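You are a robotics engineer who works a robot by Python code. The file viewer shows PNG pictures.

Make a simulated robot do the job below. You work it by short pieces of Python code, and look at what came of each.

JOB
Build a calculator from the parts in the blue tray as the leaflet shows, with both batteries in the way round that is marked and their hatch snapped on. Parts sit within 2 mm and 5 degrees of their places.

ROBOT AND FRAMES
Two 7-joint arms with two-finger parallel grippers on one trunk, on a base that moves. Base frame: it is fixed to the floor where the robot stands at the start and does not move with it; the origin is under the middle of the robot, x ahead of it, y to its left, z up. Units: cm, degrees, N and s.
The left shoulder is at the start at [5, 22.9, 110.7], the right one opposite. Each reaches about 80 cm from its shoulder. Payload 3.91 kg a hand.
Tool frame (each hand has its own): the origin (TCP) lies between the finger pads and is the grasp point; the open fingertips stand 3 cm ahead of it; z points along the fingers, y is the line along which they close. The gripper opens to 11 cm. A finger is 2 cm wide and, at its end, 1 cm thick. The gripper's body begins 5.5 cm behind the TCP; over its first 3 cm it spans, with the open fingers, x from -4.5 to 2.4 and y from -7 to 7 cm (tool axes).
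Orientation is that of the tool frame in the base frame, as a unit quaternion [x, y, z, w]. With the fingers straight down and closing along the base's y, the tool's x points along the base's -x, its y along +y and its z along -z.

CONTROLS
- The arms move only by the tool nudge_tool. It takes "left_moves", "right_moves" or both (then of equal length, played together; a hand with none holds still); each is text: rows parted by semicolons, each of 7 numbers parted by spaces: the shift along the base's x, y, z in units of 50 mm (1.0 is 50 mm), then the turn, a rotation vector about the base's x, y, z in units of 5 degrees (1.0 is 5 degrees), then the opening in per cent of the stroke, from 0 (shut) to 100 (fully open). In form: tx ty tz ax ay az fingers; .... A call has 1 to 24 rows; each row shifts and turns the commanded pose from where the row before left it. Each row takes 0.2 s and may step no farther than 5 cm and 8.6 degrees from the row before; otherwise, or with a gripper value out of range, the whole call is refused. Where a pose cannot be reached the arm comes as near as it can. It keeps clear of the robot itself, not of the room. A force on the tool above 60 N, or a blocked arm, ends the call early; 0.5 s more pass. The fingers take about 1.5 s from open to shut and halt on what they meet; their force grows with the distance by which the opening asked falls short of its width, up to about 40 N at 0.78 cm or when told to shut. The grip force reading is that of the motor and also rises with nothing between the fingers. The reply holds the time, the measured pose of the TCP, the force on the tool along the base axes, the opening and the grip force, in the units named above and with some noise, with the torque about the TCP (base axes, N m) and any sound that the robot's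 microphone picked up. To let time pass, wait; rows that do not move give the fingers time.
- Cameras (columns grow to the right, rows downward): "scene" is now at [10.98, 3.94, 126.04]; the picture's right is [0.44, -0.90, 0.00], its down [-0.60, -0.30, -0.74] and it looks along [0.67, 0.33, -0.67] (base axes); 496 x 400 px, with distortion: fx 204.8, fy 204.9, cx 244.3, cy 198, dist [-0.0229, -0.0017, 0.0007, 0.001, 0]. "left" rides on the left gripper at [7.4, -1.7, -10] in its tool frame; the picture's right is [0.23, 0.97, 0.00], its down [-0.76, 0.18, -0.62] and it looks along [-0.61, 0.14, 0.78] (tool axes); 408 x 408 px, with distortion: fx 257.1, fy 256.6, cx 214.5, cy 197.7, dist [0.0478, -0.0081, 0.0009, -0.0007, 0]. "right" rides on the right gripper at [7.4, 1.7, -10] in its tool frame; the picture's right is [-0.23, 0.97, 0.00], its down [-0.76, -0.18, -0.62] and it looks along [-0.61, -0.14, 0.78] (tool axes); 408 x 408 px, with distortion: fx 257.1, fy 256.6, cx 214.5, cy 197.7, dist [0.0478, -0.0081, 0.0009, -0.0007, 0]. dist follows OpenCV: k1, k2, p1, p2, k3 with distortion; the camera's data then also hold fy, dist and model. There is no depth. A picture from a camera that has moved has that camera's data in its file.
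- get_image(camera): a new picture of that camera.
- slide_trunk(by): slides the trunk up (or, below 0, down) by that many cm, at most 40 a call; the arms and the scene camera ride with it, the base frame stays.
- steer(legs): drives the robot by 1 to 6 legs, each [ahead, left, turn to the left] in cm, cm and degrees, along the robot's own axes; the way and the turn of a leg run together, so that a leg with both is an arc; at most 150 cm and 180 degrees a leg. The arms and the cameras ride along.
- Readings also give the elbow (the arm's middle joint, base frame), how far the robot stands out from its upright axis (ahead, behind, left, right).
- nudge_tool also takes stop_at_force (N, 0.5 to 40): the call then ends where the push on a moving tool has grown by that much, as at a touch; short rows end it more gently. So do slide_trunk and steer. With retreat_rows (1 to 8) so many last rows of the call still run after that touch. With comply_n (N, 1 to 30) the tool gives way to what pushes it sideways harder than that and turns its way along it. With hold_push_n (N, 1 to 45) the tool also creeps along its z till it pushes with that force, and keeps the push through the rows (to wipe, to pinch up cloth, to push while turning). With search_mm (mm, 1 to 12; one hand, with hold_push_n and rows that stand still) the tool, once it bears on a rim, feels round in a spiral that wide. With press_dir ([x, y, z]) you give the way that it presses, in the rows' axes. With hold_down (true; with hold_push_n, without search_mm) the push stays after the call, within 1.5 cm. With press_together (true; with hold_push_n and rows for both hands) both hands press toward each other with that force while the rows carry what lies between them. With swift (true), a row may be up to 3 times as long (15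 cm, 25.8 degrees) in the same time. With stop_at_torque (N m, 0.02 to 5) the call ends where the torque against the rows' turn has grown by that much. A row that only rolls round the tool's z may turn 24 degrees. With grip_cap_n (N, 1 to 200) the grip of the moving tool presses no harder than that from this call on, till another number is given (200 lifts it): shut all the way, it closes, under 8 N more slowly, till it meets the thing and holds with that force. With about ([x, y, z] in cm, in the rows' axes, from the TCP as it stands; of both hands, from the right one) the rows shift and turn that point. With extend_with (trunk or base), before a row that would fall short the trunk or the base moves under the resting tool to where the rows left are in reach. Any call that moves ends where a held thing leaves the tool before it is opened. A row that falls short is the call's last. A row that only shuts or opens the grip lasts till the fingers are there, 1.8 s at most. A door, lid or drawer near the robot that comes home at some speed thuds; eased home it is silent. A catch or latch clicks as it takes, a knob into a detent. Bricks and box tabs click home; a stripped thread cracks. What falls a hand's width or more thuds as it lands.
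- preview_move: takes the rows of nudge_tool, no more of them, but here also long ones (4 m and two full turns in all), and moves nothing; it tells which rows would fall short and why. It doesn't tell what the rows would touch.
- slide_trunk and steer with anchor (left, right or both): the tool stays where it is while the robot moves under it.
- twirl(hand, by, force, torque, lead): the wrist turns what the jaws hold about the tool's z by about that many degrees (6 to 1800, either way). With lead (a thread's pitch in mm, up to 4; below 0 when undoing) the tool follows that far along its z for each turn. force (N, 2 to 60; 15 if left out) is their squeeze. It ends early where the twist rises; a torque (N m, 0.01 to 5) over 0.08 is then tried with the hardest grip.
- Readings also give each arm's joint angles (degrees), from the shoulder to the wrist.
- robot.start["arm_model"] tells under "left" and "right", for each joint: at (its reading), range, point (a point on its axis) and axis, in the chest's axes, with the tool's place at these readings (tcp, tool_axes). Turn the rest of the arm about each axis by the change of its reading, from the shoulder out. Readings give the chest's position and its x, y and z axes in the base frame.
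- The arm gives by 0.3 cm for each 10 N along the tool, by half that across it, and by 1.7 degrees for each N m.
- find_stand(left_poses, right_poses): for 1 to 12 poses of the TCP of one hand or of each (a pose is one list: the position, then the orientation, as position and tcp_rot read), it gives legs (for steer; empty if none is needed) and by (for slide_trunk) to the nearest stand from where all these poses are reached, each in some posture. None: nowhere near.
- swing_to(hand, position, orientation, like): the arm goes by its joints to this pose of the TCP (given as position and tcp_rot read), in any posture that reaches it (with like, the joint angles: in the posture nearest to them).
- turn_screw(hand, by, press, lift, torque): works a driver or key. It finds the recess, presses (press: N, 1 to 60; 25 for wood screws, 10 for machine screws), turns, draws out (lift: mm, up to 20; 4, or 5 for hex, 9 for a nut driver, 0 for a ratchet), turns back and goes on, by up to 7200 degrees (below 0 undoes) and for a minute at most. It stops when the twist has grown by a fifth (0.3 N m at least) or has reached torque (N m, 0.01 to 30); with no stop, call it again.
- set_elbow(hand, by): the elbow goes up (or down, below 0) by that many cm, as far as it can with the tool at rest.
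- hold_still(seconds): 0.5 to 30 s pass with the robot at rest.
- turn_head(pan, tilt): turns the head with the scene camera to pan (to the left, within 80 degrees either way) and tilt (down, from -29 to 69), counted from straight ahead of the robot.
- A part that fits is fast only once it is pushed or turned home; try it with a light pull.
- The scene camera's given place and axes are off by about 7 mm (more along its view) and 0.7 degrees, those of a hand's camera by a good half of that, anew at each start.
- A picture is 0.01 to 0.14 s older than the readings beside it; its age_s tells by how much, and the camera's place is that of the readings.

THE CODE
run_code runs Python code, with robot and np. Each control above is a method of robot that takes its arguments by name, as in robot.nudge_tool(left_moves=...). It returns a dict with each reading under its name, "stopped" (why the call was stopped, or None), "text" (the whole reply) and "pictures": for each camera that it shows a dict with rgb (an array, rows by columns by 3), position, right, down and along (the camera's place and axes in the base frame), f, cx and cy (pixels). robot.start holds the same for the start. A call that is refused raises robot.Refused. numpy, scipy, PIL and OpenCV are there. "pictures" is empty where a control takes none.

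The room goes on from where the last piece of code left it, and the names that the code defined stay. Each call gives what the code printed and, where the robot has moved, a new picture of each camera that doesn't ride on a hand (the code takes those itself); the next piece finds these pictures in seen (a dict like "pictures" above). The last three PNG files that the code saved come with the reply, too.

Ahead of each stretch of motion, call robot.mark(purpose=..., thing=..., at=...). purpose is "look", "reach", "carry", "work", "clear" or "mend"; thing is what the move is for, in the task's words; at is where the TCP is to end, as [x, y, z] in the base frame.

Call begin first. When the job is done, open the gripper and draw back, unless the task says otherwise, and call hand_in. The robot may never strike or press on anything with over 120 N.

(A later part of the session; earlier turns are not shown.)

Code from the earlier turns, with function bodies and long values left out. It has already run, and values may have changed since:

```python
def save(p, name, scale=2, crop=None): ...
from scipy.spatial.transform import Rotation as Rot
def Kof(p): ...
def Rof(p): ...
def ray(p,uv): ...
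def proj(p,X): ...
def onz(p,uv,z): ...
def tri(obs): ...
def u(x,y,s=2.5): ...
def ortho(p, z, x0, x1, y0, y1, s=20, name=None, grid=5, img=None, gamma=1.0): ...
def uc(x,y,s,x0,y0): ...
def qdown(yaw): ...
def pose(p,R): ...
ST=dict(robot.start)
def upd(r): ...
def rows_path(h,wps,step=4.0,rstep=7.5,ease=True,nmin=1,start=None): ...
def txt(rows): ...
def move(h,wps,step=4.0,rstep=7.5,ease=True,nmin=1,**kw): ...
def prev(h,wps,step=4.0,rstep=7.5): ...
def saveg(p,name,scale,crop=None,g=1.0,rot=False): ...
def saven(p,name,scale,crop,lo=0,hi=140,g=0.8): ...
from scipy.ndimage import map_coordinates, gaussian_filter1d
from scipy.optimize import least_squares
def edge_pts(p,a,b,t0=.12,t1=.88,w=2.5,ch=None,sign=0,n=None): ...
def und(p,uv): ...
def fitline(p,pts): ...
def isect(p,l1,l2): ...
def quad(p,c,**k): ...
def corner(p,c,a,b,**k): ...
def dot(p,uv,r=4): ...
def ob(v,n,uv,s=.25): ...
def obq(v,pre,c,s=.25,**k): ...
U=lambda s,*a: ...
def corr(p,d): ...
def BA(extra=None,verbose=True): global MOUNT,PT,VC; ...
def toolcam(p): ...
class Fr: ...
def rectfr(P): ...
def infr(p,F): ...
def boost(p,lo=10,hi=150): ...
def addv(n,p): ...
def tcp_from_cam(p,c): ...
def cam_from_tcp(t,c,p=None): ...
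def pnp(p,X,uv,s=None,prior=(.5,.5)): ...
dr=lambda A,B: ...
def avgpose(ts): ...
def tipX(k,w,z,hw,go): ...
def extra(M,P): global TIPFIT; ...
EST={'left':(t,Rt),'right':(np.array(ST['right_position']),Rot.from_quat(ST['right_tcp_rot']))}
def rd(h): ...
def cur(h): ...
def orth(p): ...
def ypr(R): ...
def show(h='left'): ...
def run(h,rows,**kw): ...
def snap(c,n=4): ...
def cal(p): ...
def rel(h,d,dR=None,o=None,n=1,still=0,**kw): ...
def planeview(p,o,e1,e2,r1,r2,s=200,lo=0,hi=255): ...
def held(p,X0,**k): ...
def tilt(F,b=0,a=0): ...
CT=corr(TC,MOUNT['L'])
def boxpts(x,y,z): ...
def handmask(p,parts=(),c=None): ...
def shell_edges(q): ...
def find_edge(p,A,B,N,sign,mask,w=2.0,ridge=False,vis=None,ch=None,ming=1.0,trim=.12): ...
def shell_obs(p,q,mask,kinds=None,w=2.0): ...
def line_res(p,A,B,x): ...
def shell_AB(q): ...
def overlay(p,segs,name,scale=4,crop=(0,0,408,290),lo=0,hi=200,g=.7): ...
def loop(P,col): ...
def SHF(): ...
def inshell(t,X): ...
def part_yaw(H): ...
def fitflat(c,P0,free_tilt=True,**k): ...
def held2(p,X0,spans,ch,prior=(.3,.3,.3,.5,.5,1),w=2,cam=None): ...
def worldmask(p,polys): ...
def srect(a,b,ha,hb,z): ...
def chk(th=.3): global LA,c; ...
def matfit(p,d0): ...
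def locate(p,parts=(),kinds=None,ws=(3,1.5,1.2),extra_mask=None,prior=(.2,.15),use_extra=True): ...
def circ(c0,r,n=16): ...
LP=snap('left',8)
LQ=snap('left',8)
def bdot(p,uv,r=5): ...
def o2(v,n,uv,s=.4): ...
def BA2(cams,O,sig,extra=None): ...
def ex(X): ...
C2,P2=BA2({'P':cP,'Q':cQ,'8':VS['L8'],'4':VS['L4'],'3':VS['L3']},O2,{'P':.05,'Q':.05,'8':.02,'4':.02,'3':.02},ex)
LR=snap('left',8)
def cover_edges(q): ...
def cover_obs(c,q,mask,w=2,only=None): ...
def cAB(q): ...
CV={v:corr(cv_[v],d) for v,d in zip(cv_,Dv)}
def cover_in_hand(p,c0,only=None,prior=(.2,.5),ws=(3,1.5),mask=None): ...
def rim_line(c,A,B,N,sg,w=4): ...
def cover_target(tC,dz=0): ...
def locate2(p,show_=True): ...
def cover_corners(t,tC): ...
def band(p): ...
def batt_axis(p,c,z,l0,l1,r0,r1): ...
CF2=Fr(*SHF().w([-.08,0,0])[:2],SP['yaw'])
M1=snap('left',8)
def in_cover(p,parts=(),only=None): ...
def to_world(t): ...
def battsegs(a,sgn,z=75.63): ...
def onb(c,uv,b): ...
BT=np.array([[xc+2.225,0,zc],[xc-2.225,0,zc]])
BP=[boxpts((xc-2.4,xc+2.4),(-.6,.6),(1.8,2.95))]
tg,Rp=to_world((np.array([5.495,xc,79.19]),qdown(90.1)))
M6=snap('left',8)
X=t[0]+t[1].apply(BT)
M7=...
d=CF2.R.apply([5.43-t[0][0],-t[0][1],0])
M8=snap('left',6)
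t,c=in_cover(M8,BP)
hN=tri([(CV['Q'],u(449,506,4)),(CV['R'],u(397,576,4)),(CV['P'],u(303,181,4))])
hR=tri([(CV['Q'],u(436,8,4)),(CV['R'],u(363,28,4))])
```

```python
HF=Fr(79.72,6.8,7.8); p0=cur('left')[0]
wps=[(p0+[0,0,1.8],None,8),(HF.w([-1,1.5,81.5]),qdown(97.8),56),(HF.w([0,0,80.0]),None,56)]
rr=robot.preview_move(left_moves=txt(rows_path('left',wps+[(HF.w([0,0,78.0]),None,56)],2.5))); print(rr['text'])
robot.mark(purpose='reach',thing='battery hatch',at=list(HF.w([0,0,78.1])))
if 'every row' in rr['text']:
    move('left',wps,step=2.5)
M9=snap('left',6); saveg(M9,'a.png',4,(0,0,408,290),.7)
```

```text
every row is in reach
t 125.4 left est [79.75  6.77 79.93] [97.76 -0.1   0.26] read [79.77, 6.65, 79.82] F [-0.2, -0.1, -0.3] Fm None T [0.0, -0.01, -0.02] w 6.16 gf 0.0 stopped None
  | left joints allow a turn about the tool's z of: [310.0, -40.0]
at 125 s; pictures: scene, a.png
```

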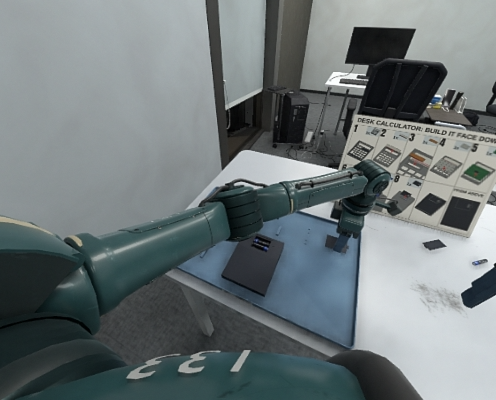

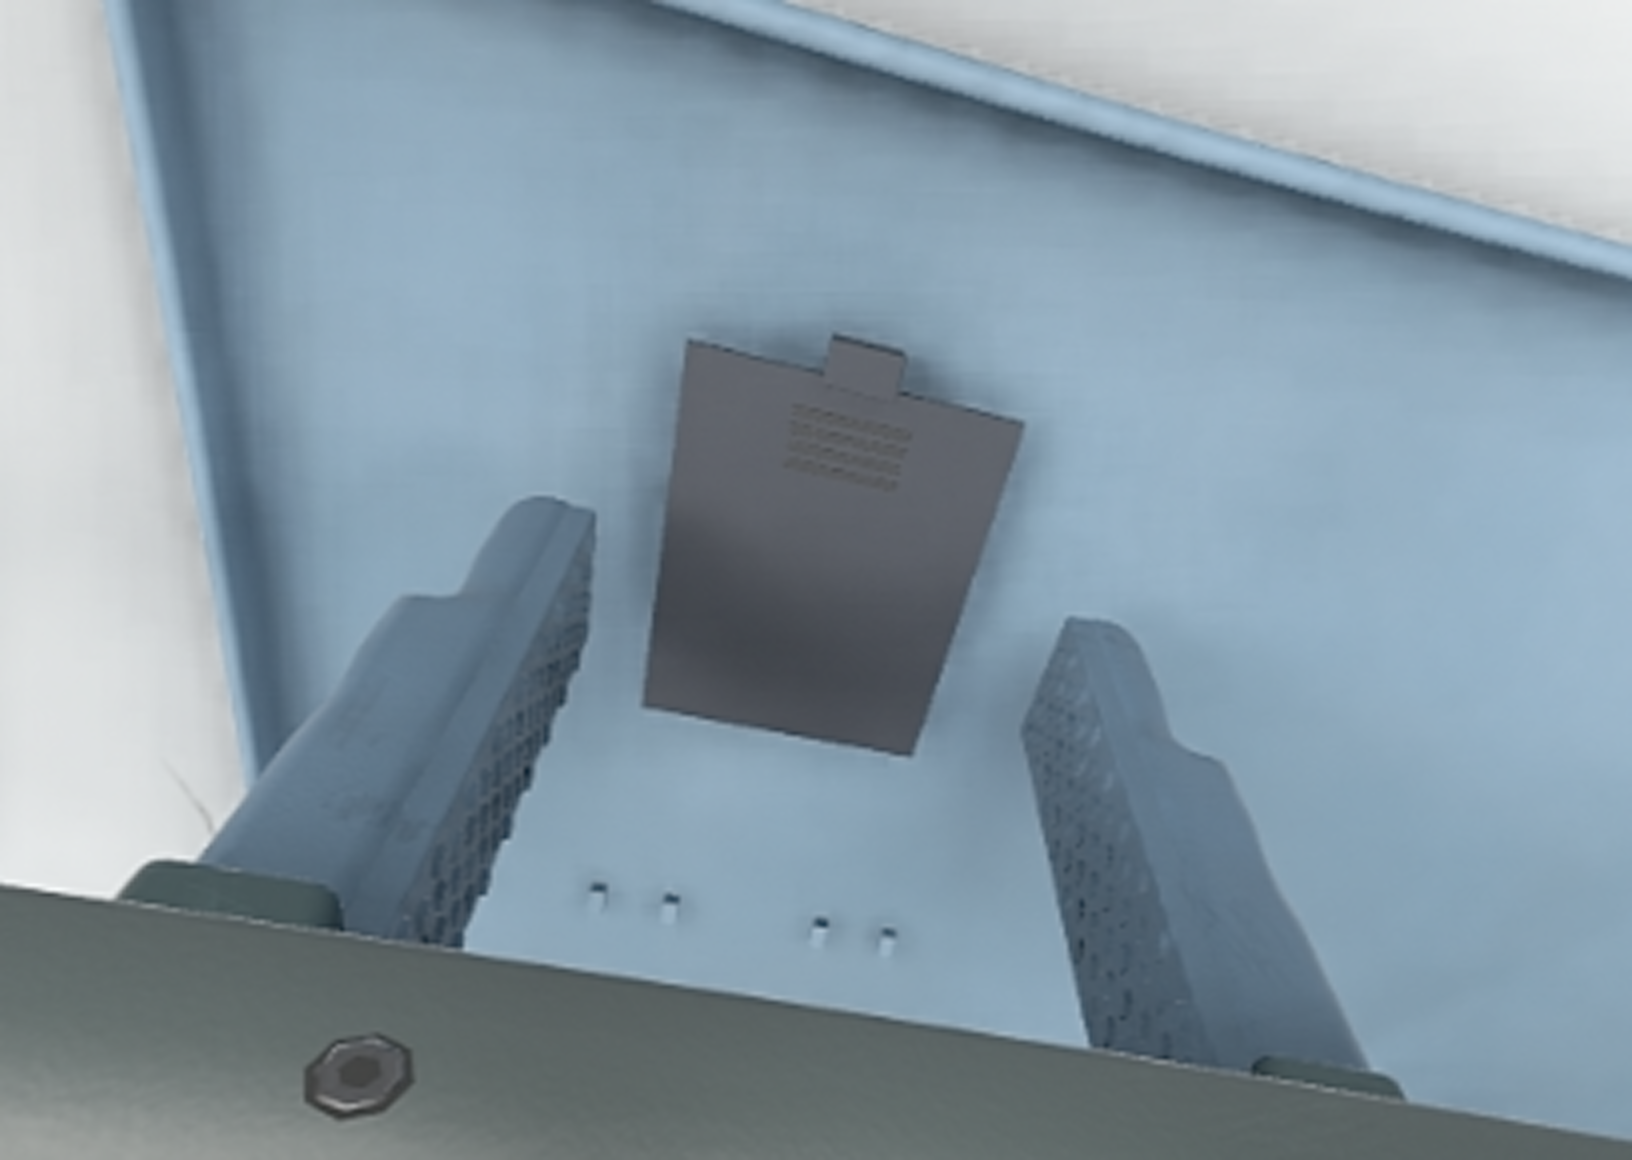

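```python
c9=cal(M9)
hob={'9':[(0,corner(M9,*U(4,(912,757),(641,707),(1025,423)))),(1,corner(M9,*U(4,(641,707),(912,757),(687,338)))),(2,corner(M9,*U(4,(687,338),(641,707),(820,371)))),(3,corner(M9,*U(4,(1025,423),(912,757),(905,393))))],
 'Q':[(0,corner(LQ,*U(4,(449,506),(93,430),(437,10)))),(1,corner(LQ,*U(4,(93,430),(449,506),(5,70))))],
 'P':[(0,corner(LP,*U(4,(303,181),(5,101),(287,5))))],'R':[(0,corner(LR,*U(4,(397,576),(5,496),(363,28)))),(3,corner(LR,*U(4,(363,28),(397,576),(285,5))))]}
tp=np.array([P2['t0'],P2['t1'],P2['t2']]); tuv=np.array(U(4,(887,948),(819,938),(670,914)))
def hrect(x): return Rot.from_euler('ZYX',x[3:6],degrees=True).apply([[-x[6],x[7],0],[x[6],x[7],0],[x[6],-x[7],0],[-x[6],-x[7],0]])+x[:3]
def f(x):
    P=hrect(x); C={'9':corr(c9,x[8:]),'Q':CV['Q'],'P':CV['P'],'R':CV['R']}
    return np.r_[np.ravel([(proj(C[v],P[k])-uv)/(.25 if v=='9' else .6) for v in hob for k,uv in hob[v]]),x[8:]/np.r_[[.07]*3,[.12]*3],(proj(C['9'],tp)-tuv).ravel()/.7]
s=least_squares(f,np.r_[79.72,6.8,75.6,7.8,0,0,2.31,2.9,np.zeros(6)],loss='soft_l1'); print(np.round(s.x,3),np.round(s.fun.std(),2))
hx=s.x; c9=corr(c9,hx[8:]); EST['left']=tcp_from_cam(c9,CT); print(EST['left'][0],np.round(EST['left'][1].inv().apply(hrect(hx)-EST['left'][0]),3))
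HF=Fr(hx[0],hx[1],hx[3]); print('tab',np.round(HF.l(onz(c9,U(4,(832,338),(907,357)),hx[2])),2))
saven(M9,'a.png',14,(160,70,270,130),20,190)
for p in (M1,M6,M8):
    t_,c_=in_cover(p,BP); m_=handmask(p,BP); out=[]
    for A_,B_,N_ in(((7.1,-2.9,76.466),(7.1,2.9,76.466),(1,0,0)),((2.45,-2.9,76.466),(2.45,2.9,76.466),(-1,0,0)),((5.5,-2.93,76.466),(7.1,-2.93,76.466),(0,-1,0)),((2.45,-2.93,76.466),(4.1,-2.93,76.466),(0,-1,0)),((2.45,2.93,76.466),(7.1,2.93,76.466),(0,1,0))):
        e=find_edge(c_,np.array(A_),np.array(B_),np.array(N_,float),1,m_,w=2,ming=.3)
        if e: out.append(np.round(np.mean(onz(c_,np.array(e),76.466)@np.abs(N_)),3))
    print(out)
```

```text
[79.767  6.815 75.618  7.711 -0.26  -0.33   2.307  2.927  0.102 -0.057  0.058  0.059  0.086  0.005] 0.46
[79.64134074  6.70587527 79.84212521] [[-3.02   2.139  4.265]
 [-3.012 -2.474  4.219]
 [ 2.841 -2.464  4.183]
 [ 2.833  2.149  4.229]]
tab [[ 0.49 -3.36 75.62]
 [-0.52 -3.36 75.62]]
TCP in cover [ 3.957 -0.023 80.147] [90.56  0.09 -0.06] n 27 rms 0.08
[np.float64(7.118), np.float64(2.425), np.float64(-2.919), np.float64(-2.917)]
TCP in cover [ 5.389  1.093 80.147] [90.38  0.09  0.07] n 23 rms 0.09
[np.float64(7.107), np.float64(2.424), np.float64(-2.917), np.float64(-2.915)]
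TCP in cover [ 5.516 -0.001 78.811] [89.85 -0.05 -0.35] n 20 rms 0.09
[np.float64(7.105), np.float64(2.422), np.float64(-2.935), np.float64(-2.934)]
at 125 s; pictures: a.png
```

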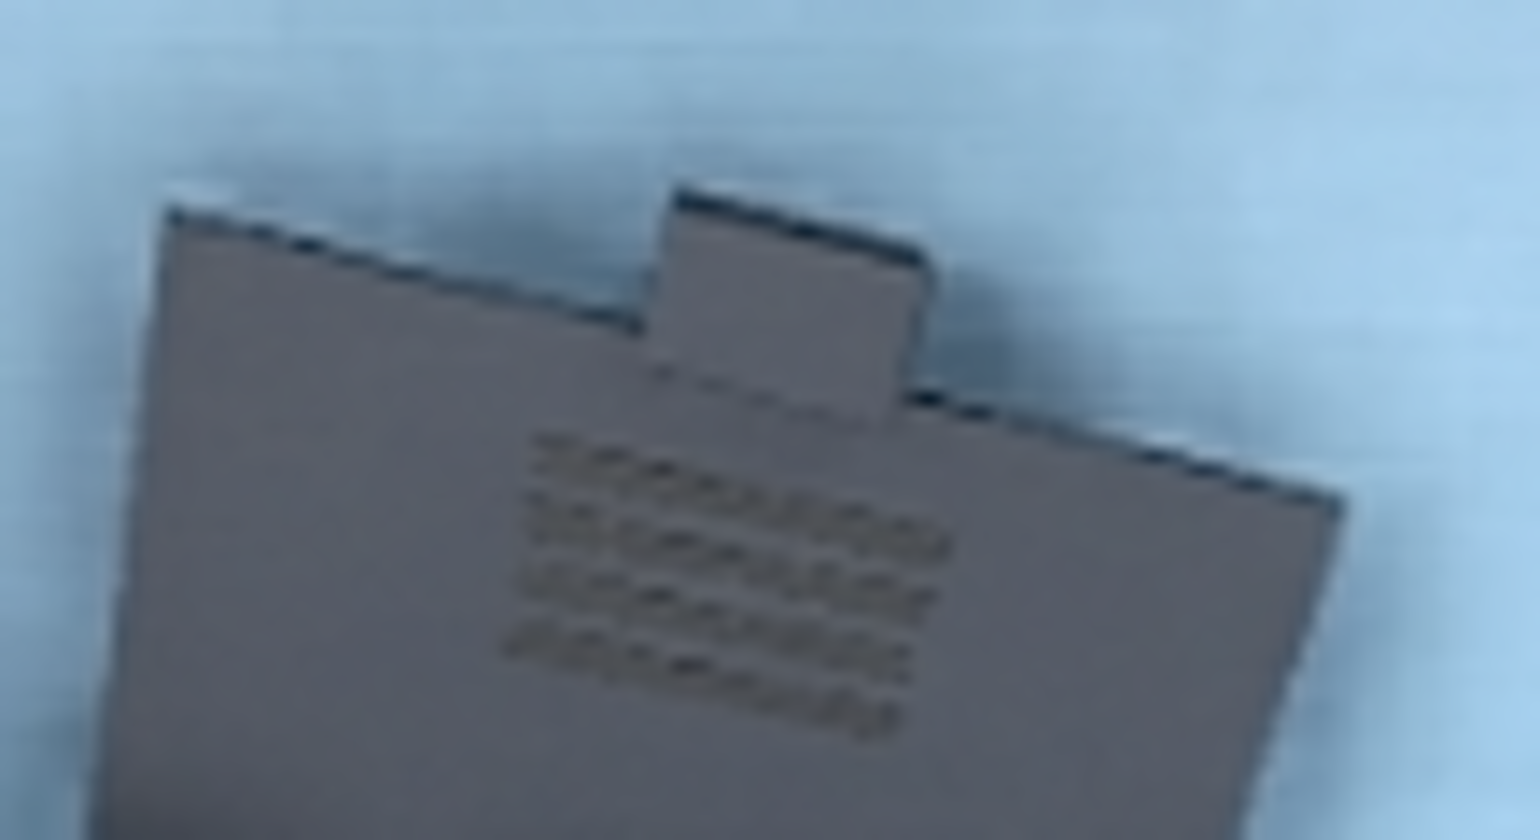

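```python
rows=rows_path('left',[(HF.w([0,.02,hx[2]+2.47]),qdown(HF.yaw+90.2),48)],step=.6)+[[0]*6+[48],[0]*7,[0]*7]
run('left',rows,grip_cap_n=10)
HX=np.array([[2.915,-2.307,0],[2.915,2.307,0],[-2.915,2.307,0],[-2.915,-2.307,0]])
spH=[(0,1,.05,.35),(0,1,.66,.95),(1,2,.04,.28),(1,2,.75,.96),(2,3,.05,.95),(3,0,.04,.25),(3,0,.72,.96)]
MA=snap('left',6); H=held2(MA,HX+[0,0,2.47],spH,[0,.5,.5],prior=(.3,.3,.07,.3,.3,1),w=3); saveg(MA,'a.png',7,(120,80,320,240),.7)
if 4.4<ST['left_grip_width']<4.75:
    Rc=qdown(90+part_yaw(H)); pc=np.array([4.77,0,0])-Rc.apply(H.mean(0)); pc[2]=79.17
    tg,Rp=to_world((pc,Rc)); p0=cur('left')[0]
    robot.mark(purpose='carry',thing='battery hatch',at=list(tg))
    move('left',[(p0+[0,0,2.0],None,None),(p0+[-1.2,1.6,3.6],None,None),(tg+[.8,-1.1,1.8],Rp,None),(tg+[0,0,.8],None,None)],step=2.2)
    MB=snap('left',8); BP=[boxpts((-3,3.5),(-2.35,2.35),(2.4,2.7))]
    t,c=in_cover(MB,BP,only=[0,2,3,4]); EST['left']=to_world(t); print(np.round(t[0]+t[1].apply(H),3))
    saveg(MB,'b.png',4,(0,0,408,290),.7)
```

```text
t 127.3 left est [79.82  6.81 78.09] [97.81  0.07  0.02] read [79.88, 6.82, 78.16] F [-0.9, -0.2, 0.4] Fm [-0.17, -0.02, -0.18] T [-0.03, 0.01, 0.0] w 4.55 gf 7.3 stopped None
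  | left joints allow a turn about the tool's z of: [310.0, -40.0]
centre [0.01  0.005 2.484] turn [ 0.35 -0.56  0.04] res 0.15
t 130.3 left est [66.96 24.78 81.09] [97.65 -0.06  0.04] read [66.97, 24.8, 81.22] F [0.4, -0.3, -0.4] Fm None T [0.03, 0.01, 0.02] w 4.55 gf 7.2 stopped None
  | left joints allow a turn about the tool's z of: [320.0, -30.0]
TCP in cover [ 4.717  0.1   80.142] [90.18 -0.12 -0.03] n 16 rms 0.06
[[ 7.027 -2.813 77.639]
 [ 2.413 -2.825 77.609]
 [ 2.398  3.005 77.678]
 [ 7.012  3.016 77.708]]
at 130 s; pictures: scene, a.png, b.png
```

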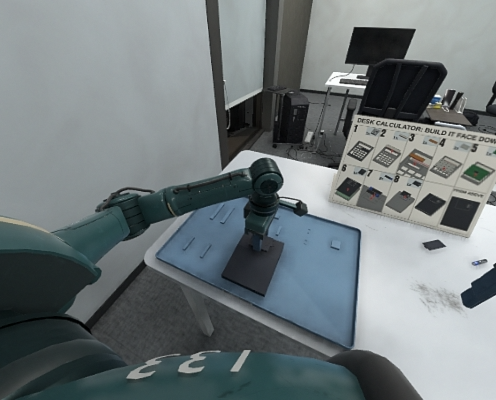

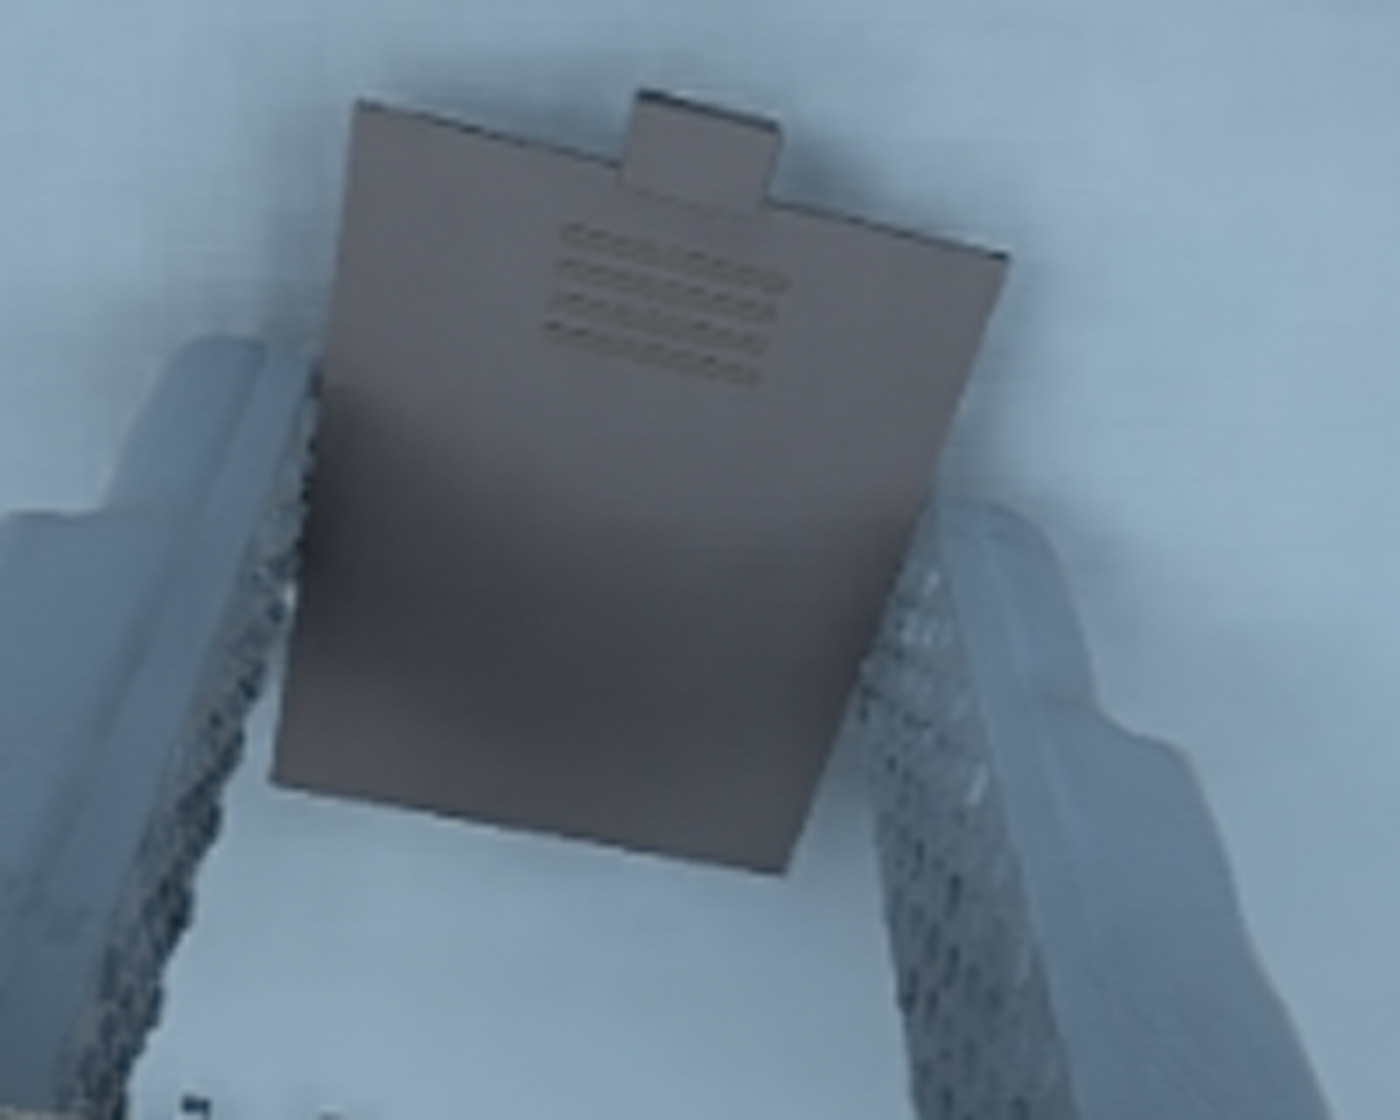

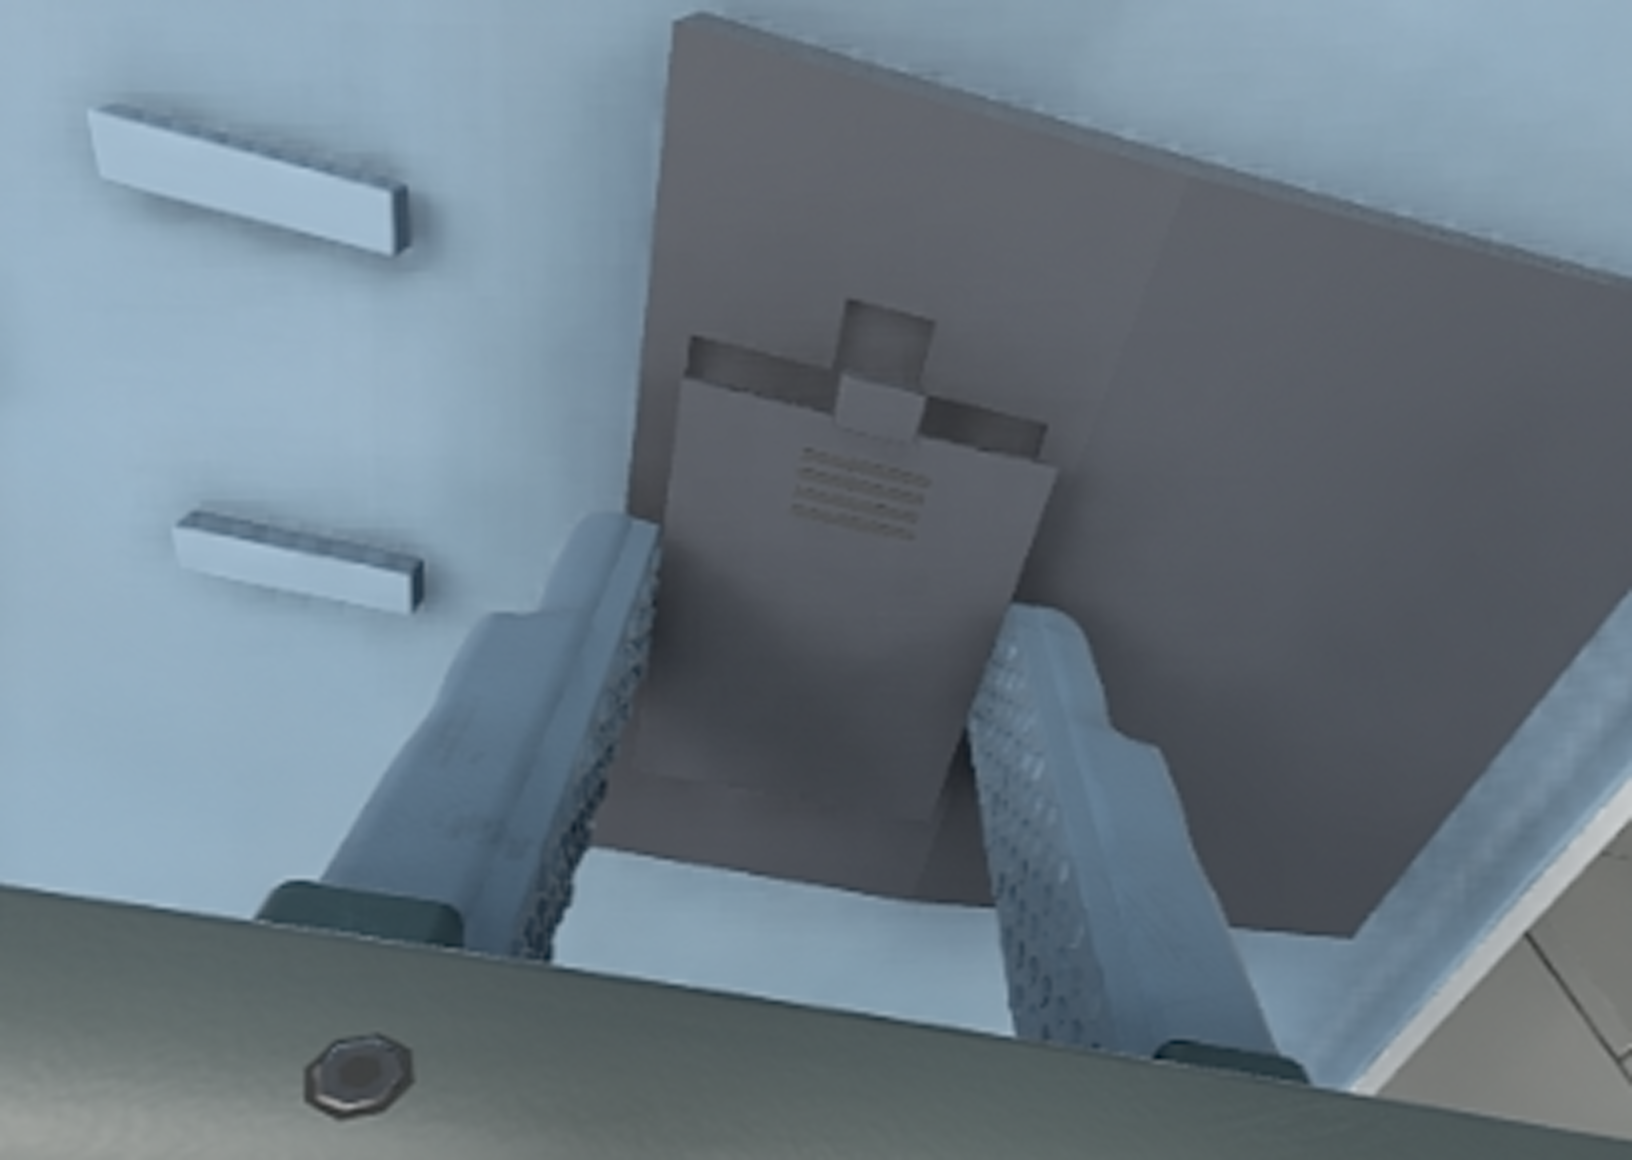

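```python
import inspect
print(tg, Rp.as_quat(), cur('left'))
print(H)
M=snap('left',6); t,c=in_cover(M,BP,only=[0,2,3,4]); X=t[0]+t[1].apply(H); print(t[0], X)
saveg(M,'a.png',2)
```

```text
[66.91403831 24.76492452 80.21003978] [-0.75286168  0.65817877  0.          0.        ] (array([66.84403281, 24.84679786, 81.18229878]), Rotation.from_matrix(array([[ 0.13615282, -0.99068783,  0.00017952],
                            [-0.99068567, -0.13615214,  0.00212088],
                            [-0.00207669, -0.00046661, -0.99999773]])))
[[ 2.92599653 -2.29985662  2.49818706]
 [ 2.92292034  2.31405714  2.52622863]
 [-2.90680028  2.31051655  2.46926404]
 [-2.90372409 -2.30339722  2.44122247]]
TCP in cover [ 4.713  0.101 80.14 ] [90.23 -0.14 -0.04] n 16 rms 0.04
[ 4.71317475  0.10066629 80.13987147] [[ 7.02661311 -2.80965902 77.63592573]
 [ 2.41274511 -2.82528124 77.60471677]
 [ 2.39252238  3.00424386 77.67632741]
 [ 7.00639038  3.01986608 77.70753636]]
at 130 s; pictures: a.png
```

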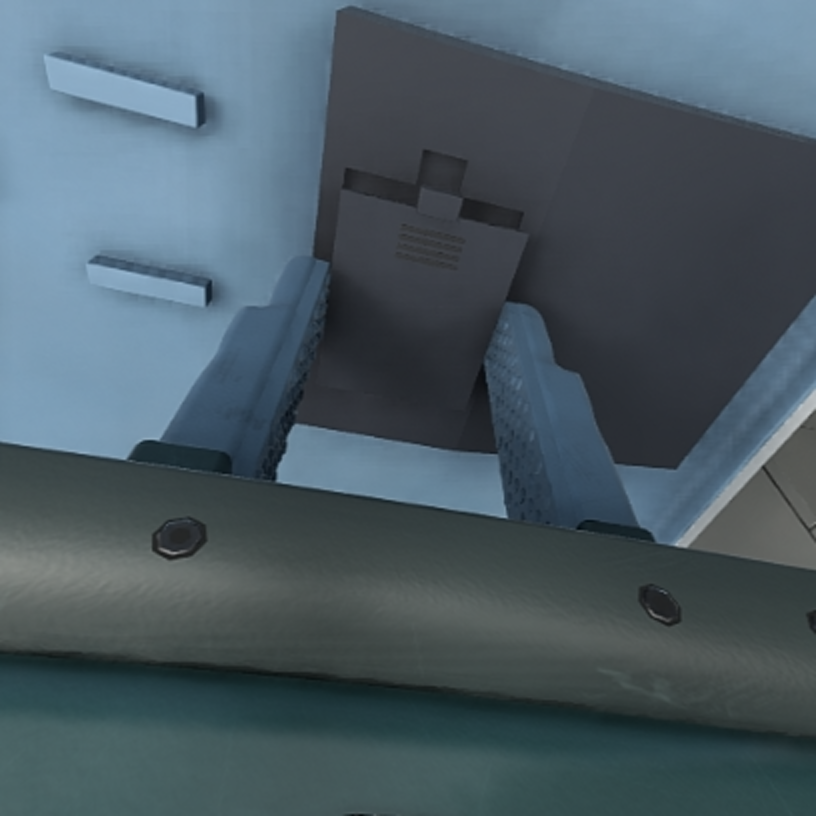

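```python
robot.mark(purpose='carry',thing='battery hatch',at=[float(v) for v in tg])
r=run('left',rows_path('left',[(tg,Rp,None)],step=.3)+[[0]*7]*2,stop_at_force=3)
M=snap('left',6); t,c=in_cover(M,BP,only=[0,2,3,4]); X=t[0]+t[1].apply(H); print(X.round(3), X.mean(0))
saveg(M,'a.png',4,crop=(130,50,330,250),gamma=.6)
```

```text
t 131.8 left est [66.94 24.76 80.18] [97.71 -0.1   0.03] read [66.87, 24.83, 80.08] F [0.3, -0.1, 0.8] Fm [0.27, 0.36, 0.39] T [-0.02, -0.06, 0.01] w 4.55 gf 7.4 stopped None
  | left joints allow a turn about the tool's z of: [320.0, -30.0]
TCP in cover [ 4.778 -0.027 79.115] [90.13 -0.12  0.01] n 15 rms 0.06
[[ 7.084 -2.943 76.611]
 [ 2.47  -2.95  76.584]
 [ 2.46   2.88  76.652]
 [ 7.074  2.887 76.68 ]] [ 4.77226192 -0.03150417 76.63155069]
Traceback (most recent call last):
  File "code86", line 4, in <module>
    saveg(M,'a.png',4,crop=(130,50,330,250),gamma=.6)
    ~~~~~^^^^^^^^^^^^^^^^^^^^^^^^^^^^^^^^^^^^^^^^^^^^
TypeError: saveg() got an unexpected keyword argument 'gamma'
at 132 s; pictures: scene
```

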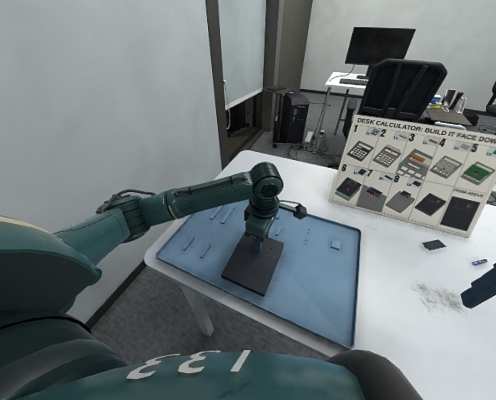

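```python
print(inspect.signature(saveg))
for k in range(2):
    M=snap('left',8); t,c=in_cover(M,BP,only=[0,2,3,4]); X=t[0]+t[1].apply(H); print(X.mean(0))
saveg(M,'a.png',5,(130,50,330,250),.6)
```

```text
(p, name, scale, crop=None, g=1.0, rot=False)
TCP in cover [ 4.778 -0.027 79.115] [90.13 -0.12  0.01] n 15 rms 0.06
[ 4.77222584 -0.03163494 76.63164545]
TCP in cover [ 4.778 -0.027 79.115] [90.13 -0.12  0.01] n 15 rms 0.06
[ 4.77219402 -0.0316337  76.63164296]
at 132 s; pictures: a.png
```

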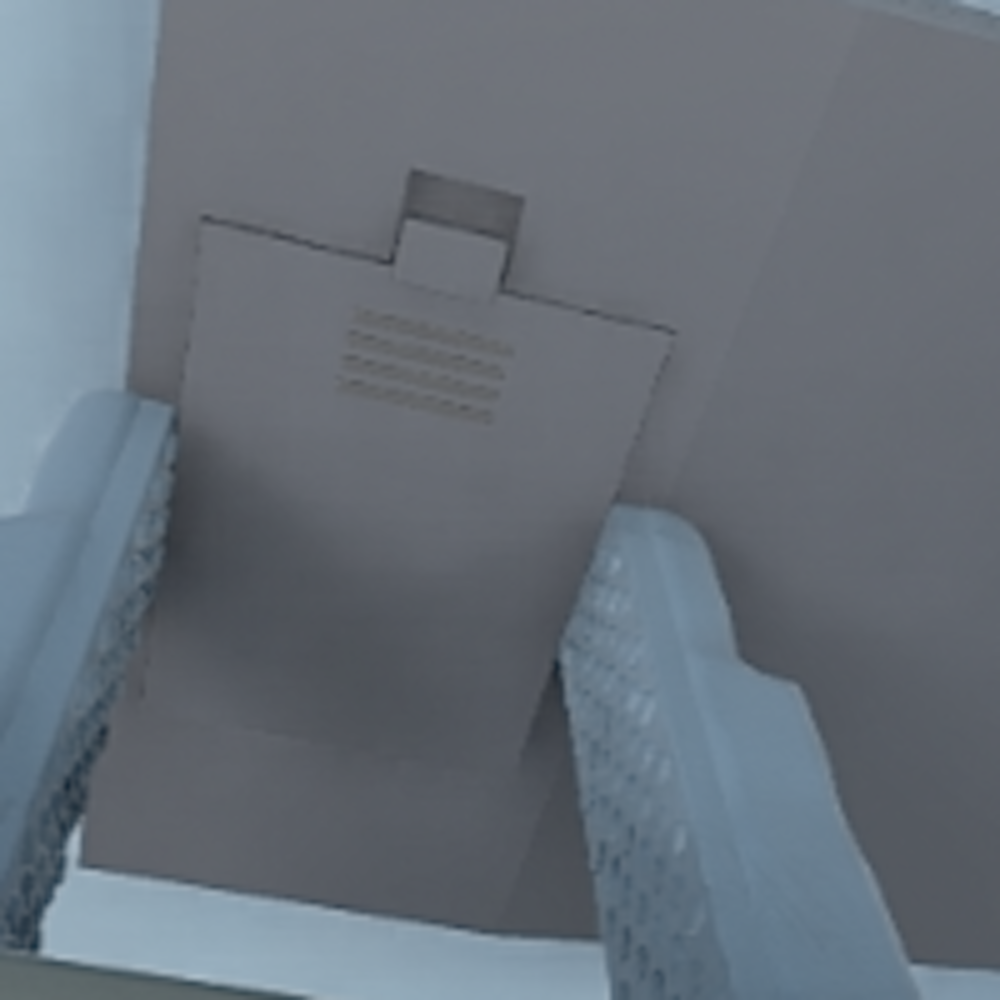

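```python
EST['left']=to_world(t); M0=M
robot.mark(purpose='clear',thing='battery hatch',at=[float(v) for v in cur('left')[0]])
r=rel('left',[0,0,0],o=47)
M=snap('left',8); t,c=in_cover(M,BP,only=[0,2,3,4])
saveg(M,'a.png',5,(130,50,330,250),.6)
Rc4=np.array([[7.11,-2.93,76.466],[2.424,-2.93,76.466],[2.424,2.93,76.466],[7.11,2.93,76.466]])
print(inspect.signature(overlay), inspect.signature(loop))
```

```text
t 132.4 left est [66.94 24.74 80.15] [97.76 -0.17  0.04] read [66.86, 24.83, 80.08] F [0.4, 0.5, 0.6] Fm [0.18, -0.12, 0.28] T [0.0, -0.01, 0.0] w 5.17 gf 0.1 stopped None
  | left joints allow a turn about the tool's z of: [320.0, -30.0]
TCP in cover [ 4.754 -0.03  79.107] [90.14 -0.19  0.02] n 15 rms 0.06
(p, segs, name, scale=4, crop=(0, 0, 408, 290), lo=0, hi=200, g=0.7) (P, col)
at 132 s; pictures: scene, a.png
```

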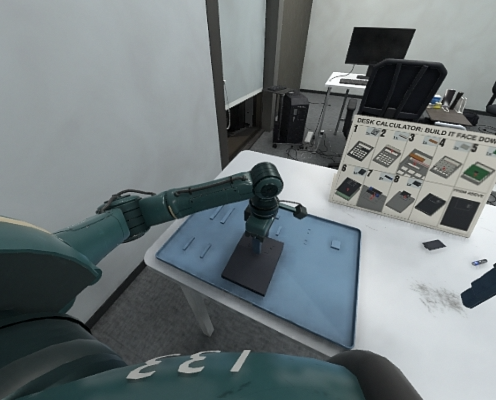

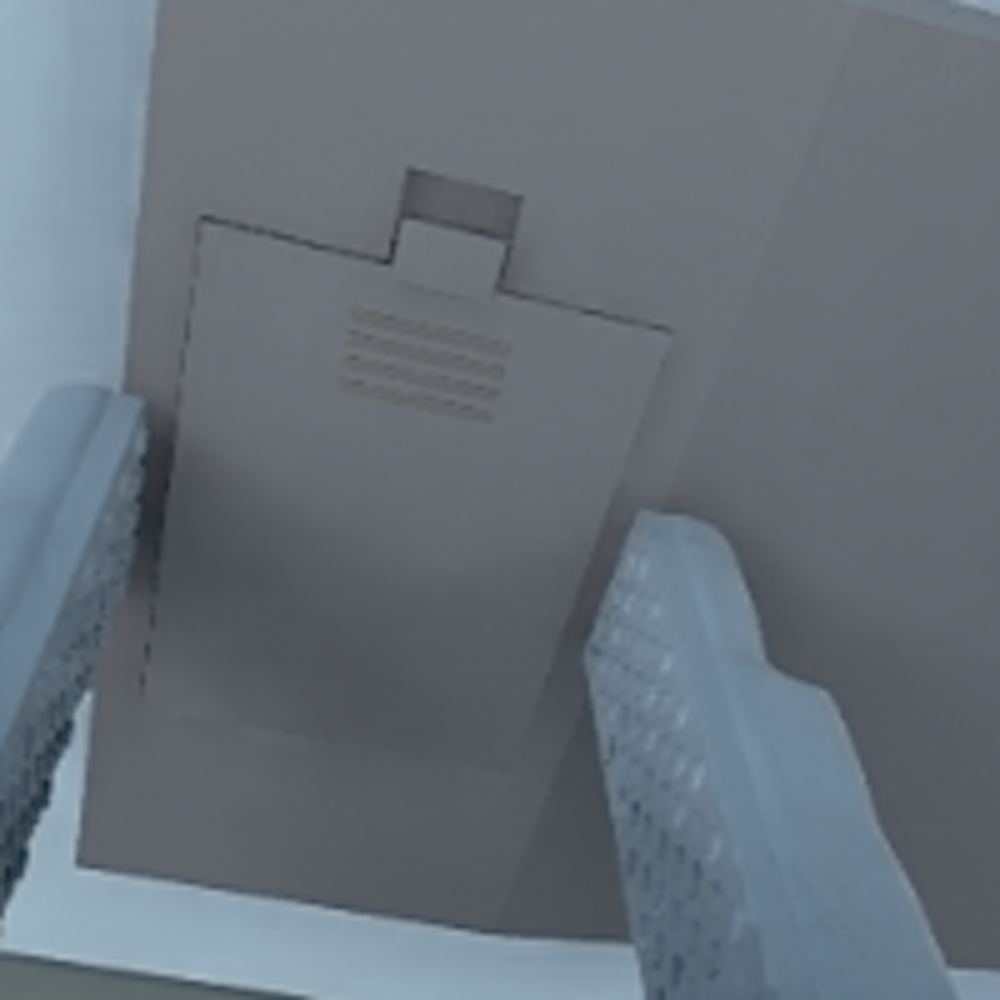

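```python
def prof(M,c,axis,pos,rng,z=76.466,half=.3):
    g=np.asarray(M['rgb'],float).mean(2); s=np.arange(-half,half+.001,.03); out=[]
    for d in s:
        ts=np.linspace(*rng,60)
        P=np.array([[pos+d,q,z] if axis=='a' else [q,pos+d,z] for q in ts])
        uv=np.array([proj(c,p) for p in P]).reshape(-1,2)
        out.append(map_coordinates(g,[uv[:,1],uv[:,0]],order=1).mean())
    return s+pos,np.array(out)
def seams(M):
    t,c=in_cover(M,BP,only=[0,2,3,4]); print('cam',c['position'].round(2))
    for nm,ax,pos,rng in [('+a near','a',7.11,(-2.7,-1.3)),('+a far','a',7.11,(1,2.6)),('-a near','a',2.424,(-2.7,-1.3)),('-a far','a',2.424,(1,2.6)),('tab end +a','b',-2.93,(5.5,6.9)),('tab end -a','b',-2.93,(2.6,4)),('far end','b',2.93,(2.8,6.5))]:
        s,v=prof(M,c,ax,pos,rng); print(nm,round(s[0],2),'..',round(s[-1],2),v.round(0).astype(int))
    return t,c
seams(M0); seams(M)
import PIL.Image as I_
def stretch(M,name,crop=(130,60,290,230),sc=6,lo=15,hi=80):
    a=np.asarray(M['rgb'],float)[crop[1]:crop[3],crop[0]:crop[2]].mean(2)
    I_.fromarray(np.clip((a-lo)/(hi-lo)*255,0,255).astype('uint8')).resize((a.shape[1]*sc,a.shape[0]*sc),I_.BICUBIC).save(name)
stretch(M0,'b.png'); stretch(M,'a.png')
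```

```text
TCP in cover [ 4.778 -0.027 79.115] [90.13 -0.12  0.01] n 15 rms 0.06
cam [ 5.94 -6.97 89.01]
+a near 6.81 .. 7.41 [66 66 66 66 66 66 66 66 65 61 57 57 58 58 59 59 60 60 61 61 62]
+a far 6.81 .. 7.41 [40 40 40 40 40 39 39 39 39 38 37 38 40 42 46 47 48 49 49 50 50]
-a near 2.12 .. 2.72 [60 59 59 58 57 57 56 55 54 53 54 59 63 64 64 64 64 64 64 64 64]
-a far 2.12 .. 2.72 [47 45 42 39 37 36 33 30 29 31 36 40 42 43 43 43 43 43 43 43 44]
tab end +a -3.23 .. -2.63 [67 67 66 66 65 65 64 63 63 61 51 44 54 66 68 67 67 67 67 67 67]
tab end -a -3.23 .. -2.63 [65 65 64 64 63 63 62 62 62 59 52 49 58 65 66 66 66 66 66 66 66]
far end 2.63 .. 3.23 [44 44 44 44 44 44 45 45 45 45 45 45 45 46 47 47 47 48 48 48 48]
TCP in cover [ 4.754 -0.03  79.107] [90.14 -0.19  0.02] n 15 rms 0.06
cam [ 5.92 -6.98 88.99]
+a near 6.81 .. 7.41 [66 66 66 66 66 66 66 65 63 56 54 58 61 61 62 62 63 64 64 64 64]
+a far 6.81 .. 7.41 [44 44 44 44 44 44 43 43 40 36 35 38 40 40 40 40 41 41 42 43 45]
-a near 2.12 .. 2.72 [61 61 60 60 59 58 58 57 57 57 60 63 64 64 64 64 64 64 64 64 64]
-a far 2.12 .. 2.72 [39 39 39 39 39 39 39 39 40 41 43 44 45 45 45 45 45 45 45 45 45]
tab end +a -3.23 .. -2.63 [68 68 68 67 67 66 65 65 66 62 49 44 56 67 69 68 68 68 68 68 68]
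tab end -a -3.23 .. -2.63 [65 65 65 64 64 63 63 62 62 59 50 49 60 67 67 66 66 66 66 66 66]
far end 2.63 .. 3.23 [44 45 45 45 45 45 45 45 45 46 46 46 47 48 48 48 49 49 49 49 49]
at 132 s; pictures: b.png, a.png
```

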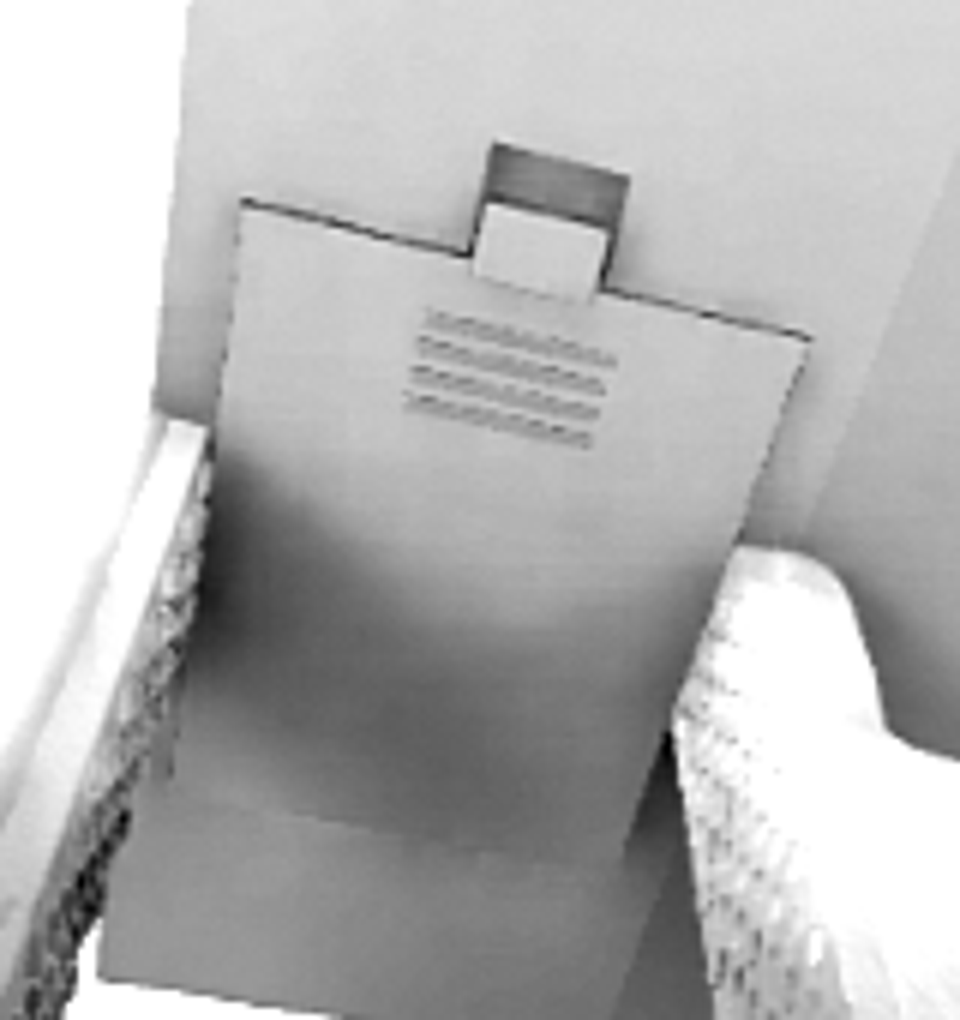

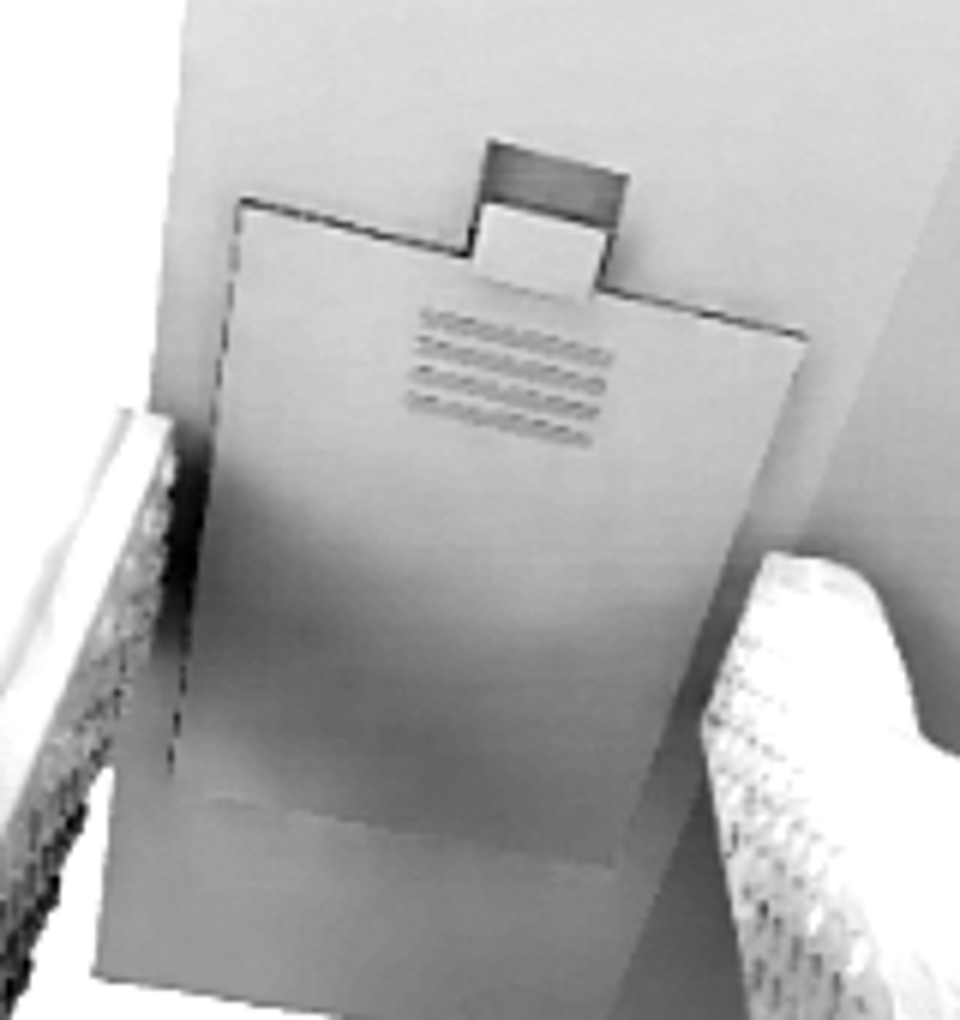

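```python
EST['left']=to_world(t)
p,R=cur('left')
robot.mark(purpose='work',thing='battery hatch',at=[float(v) for v in p])
r=run('left',[[0,0,.5/5,0,0,0,47],[0,0,.2/5,0,0,0,44],[0]*7])
M=snap('left',6); t,c=in_cover(M,BP,only=[0,2,3,4])
stretch(M,'a.png')
```

```text
t 136.1 left est [66.95 24.74 80.86] [97.75 -0.21  0.05] read [67.14, 24.73, 80.87] F [-0.4, 0.0, -0.1] Fm None T [0.02, -0.01, 0.03] w 0.0 gf 28.1 stopped None
  | left joints allow a turn about the tool's z of: [320.0, -30.0]
TCP in cover [ 4.772 -0.022 79.802] [90.11 -0.23  0.09] n 20 rms 0.06
at 136 s; pictures: scene, a.png
```

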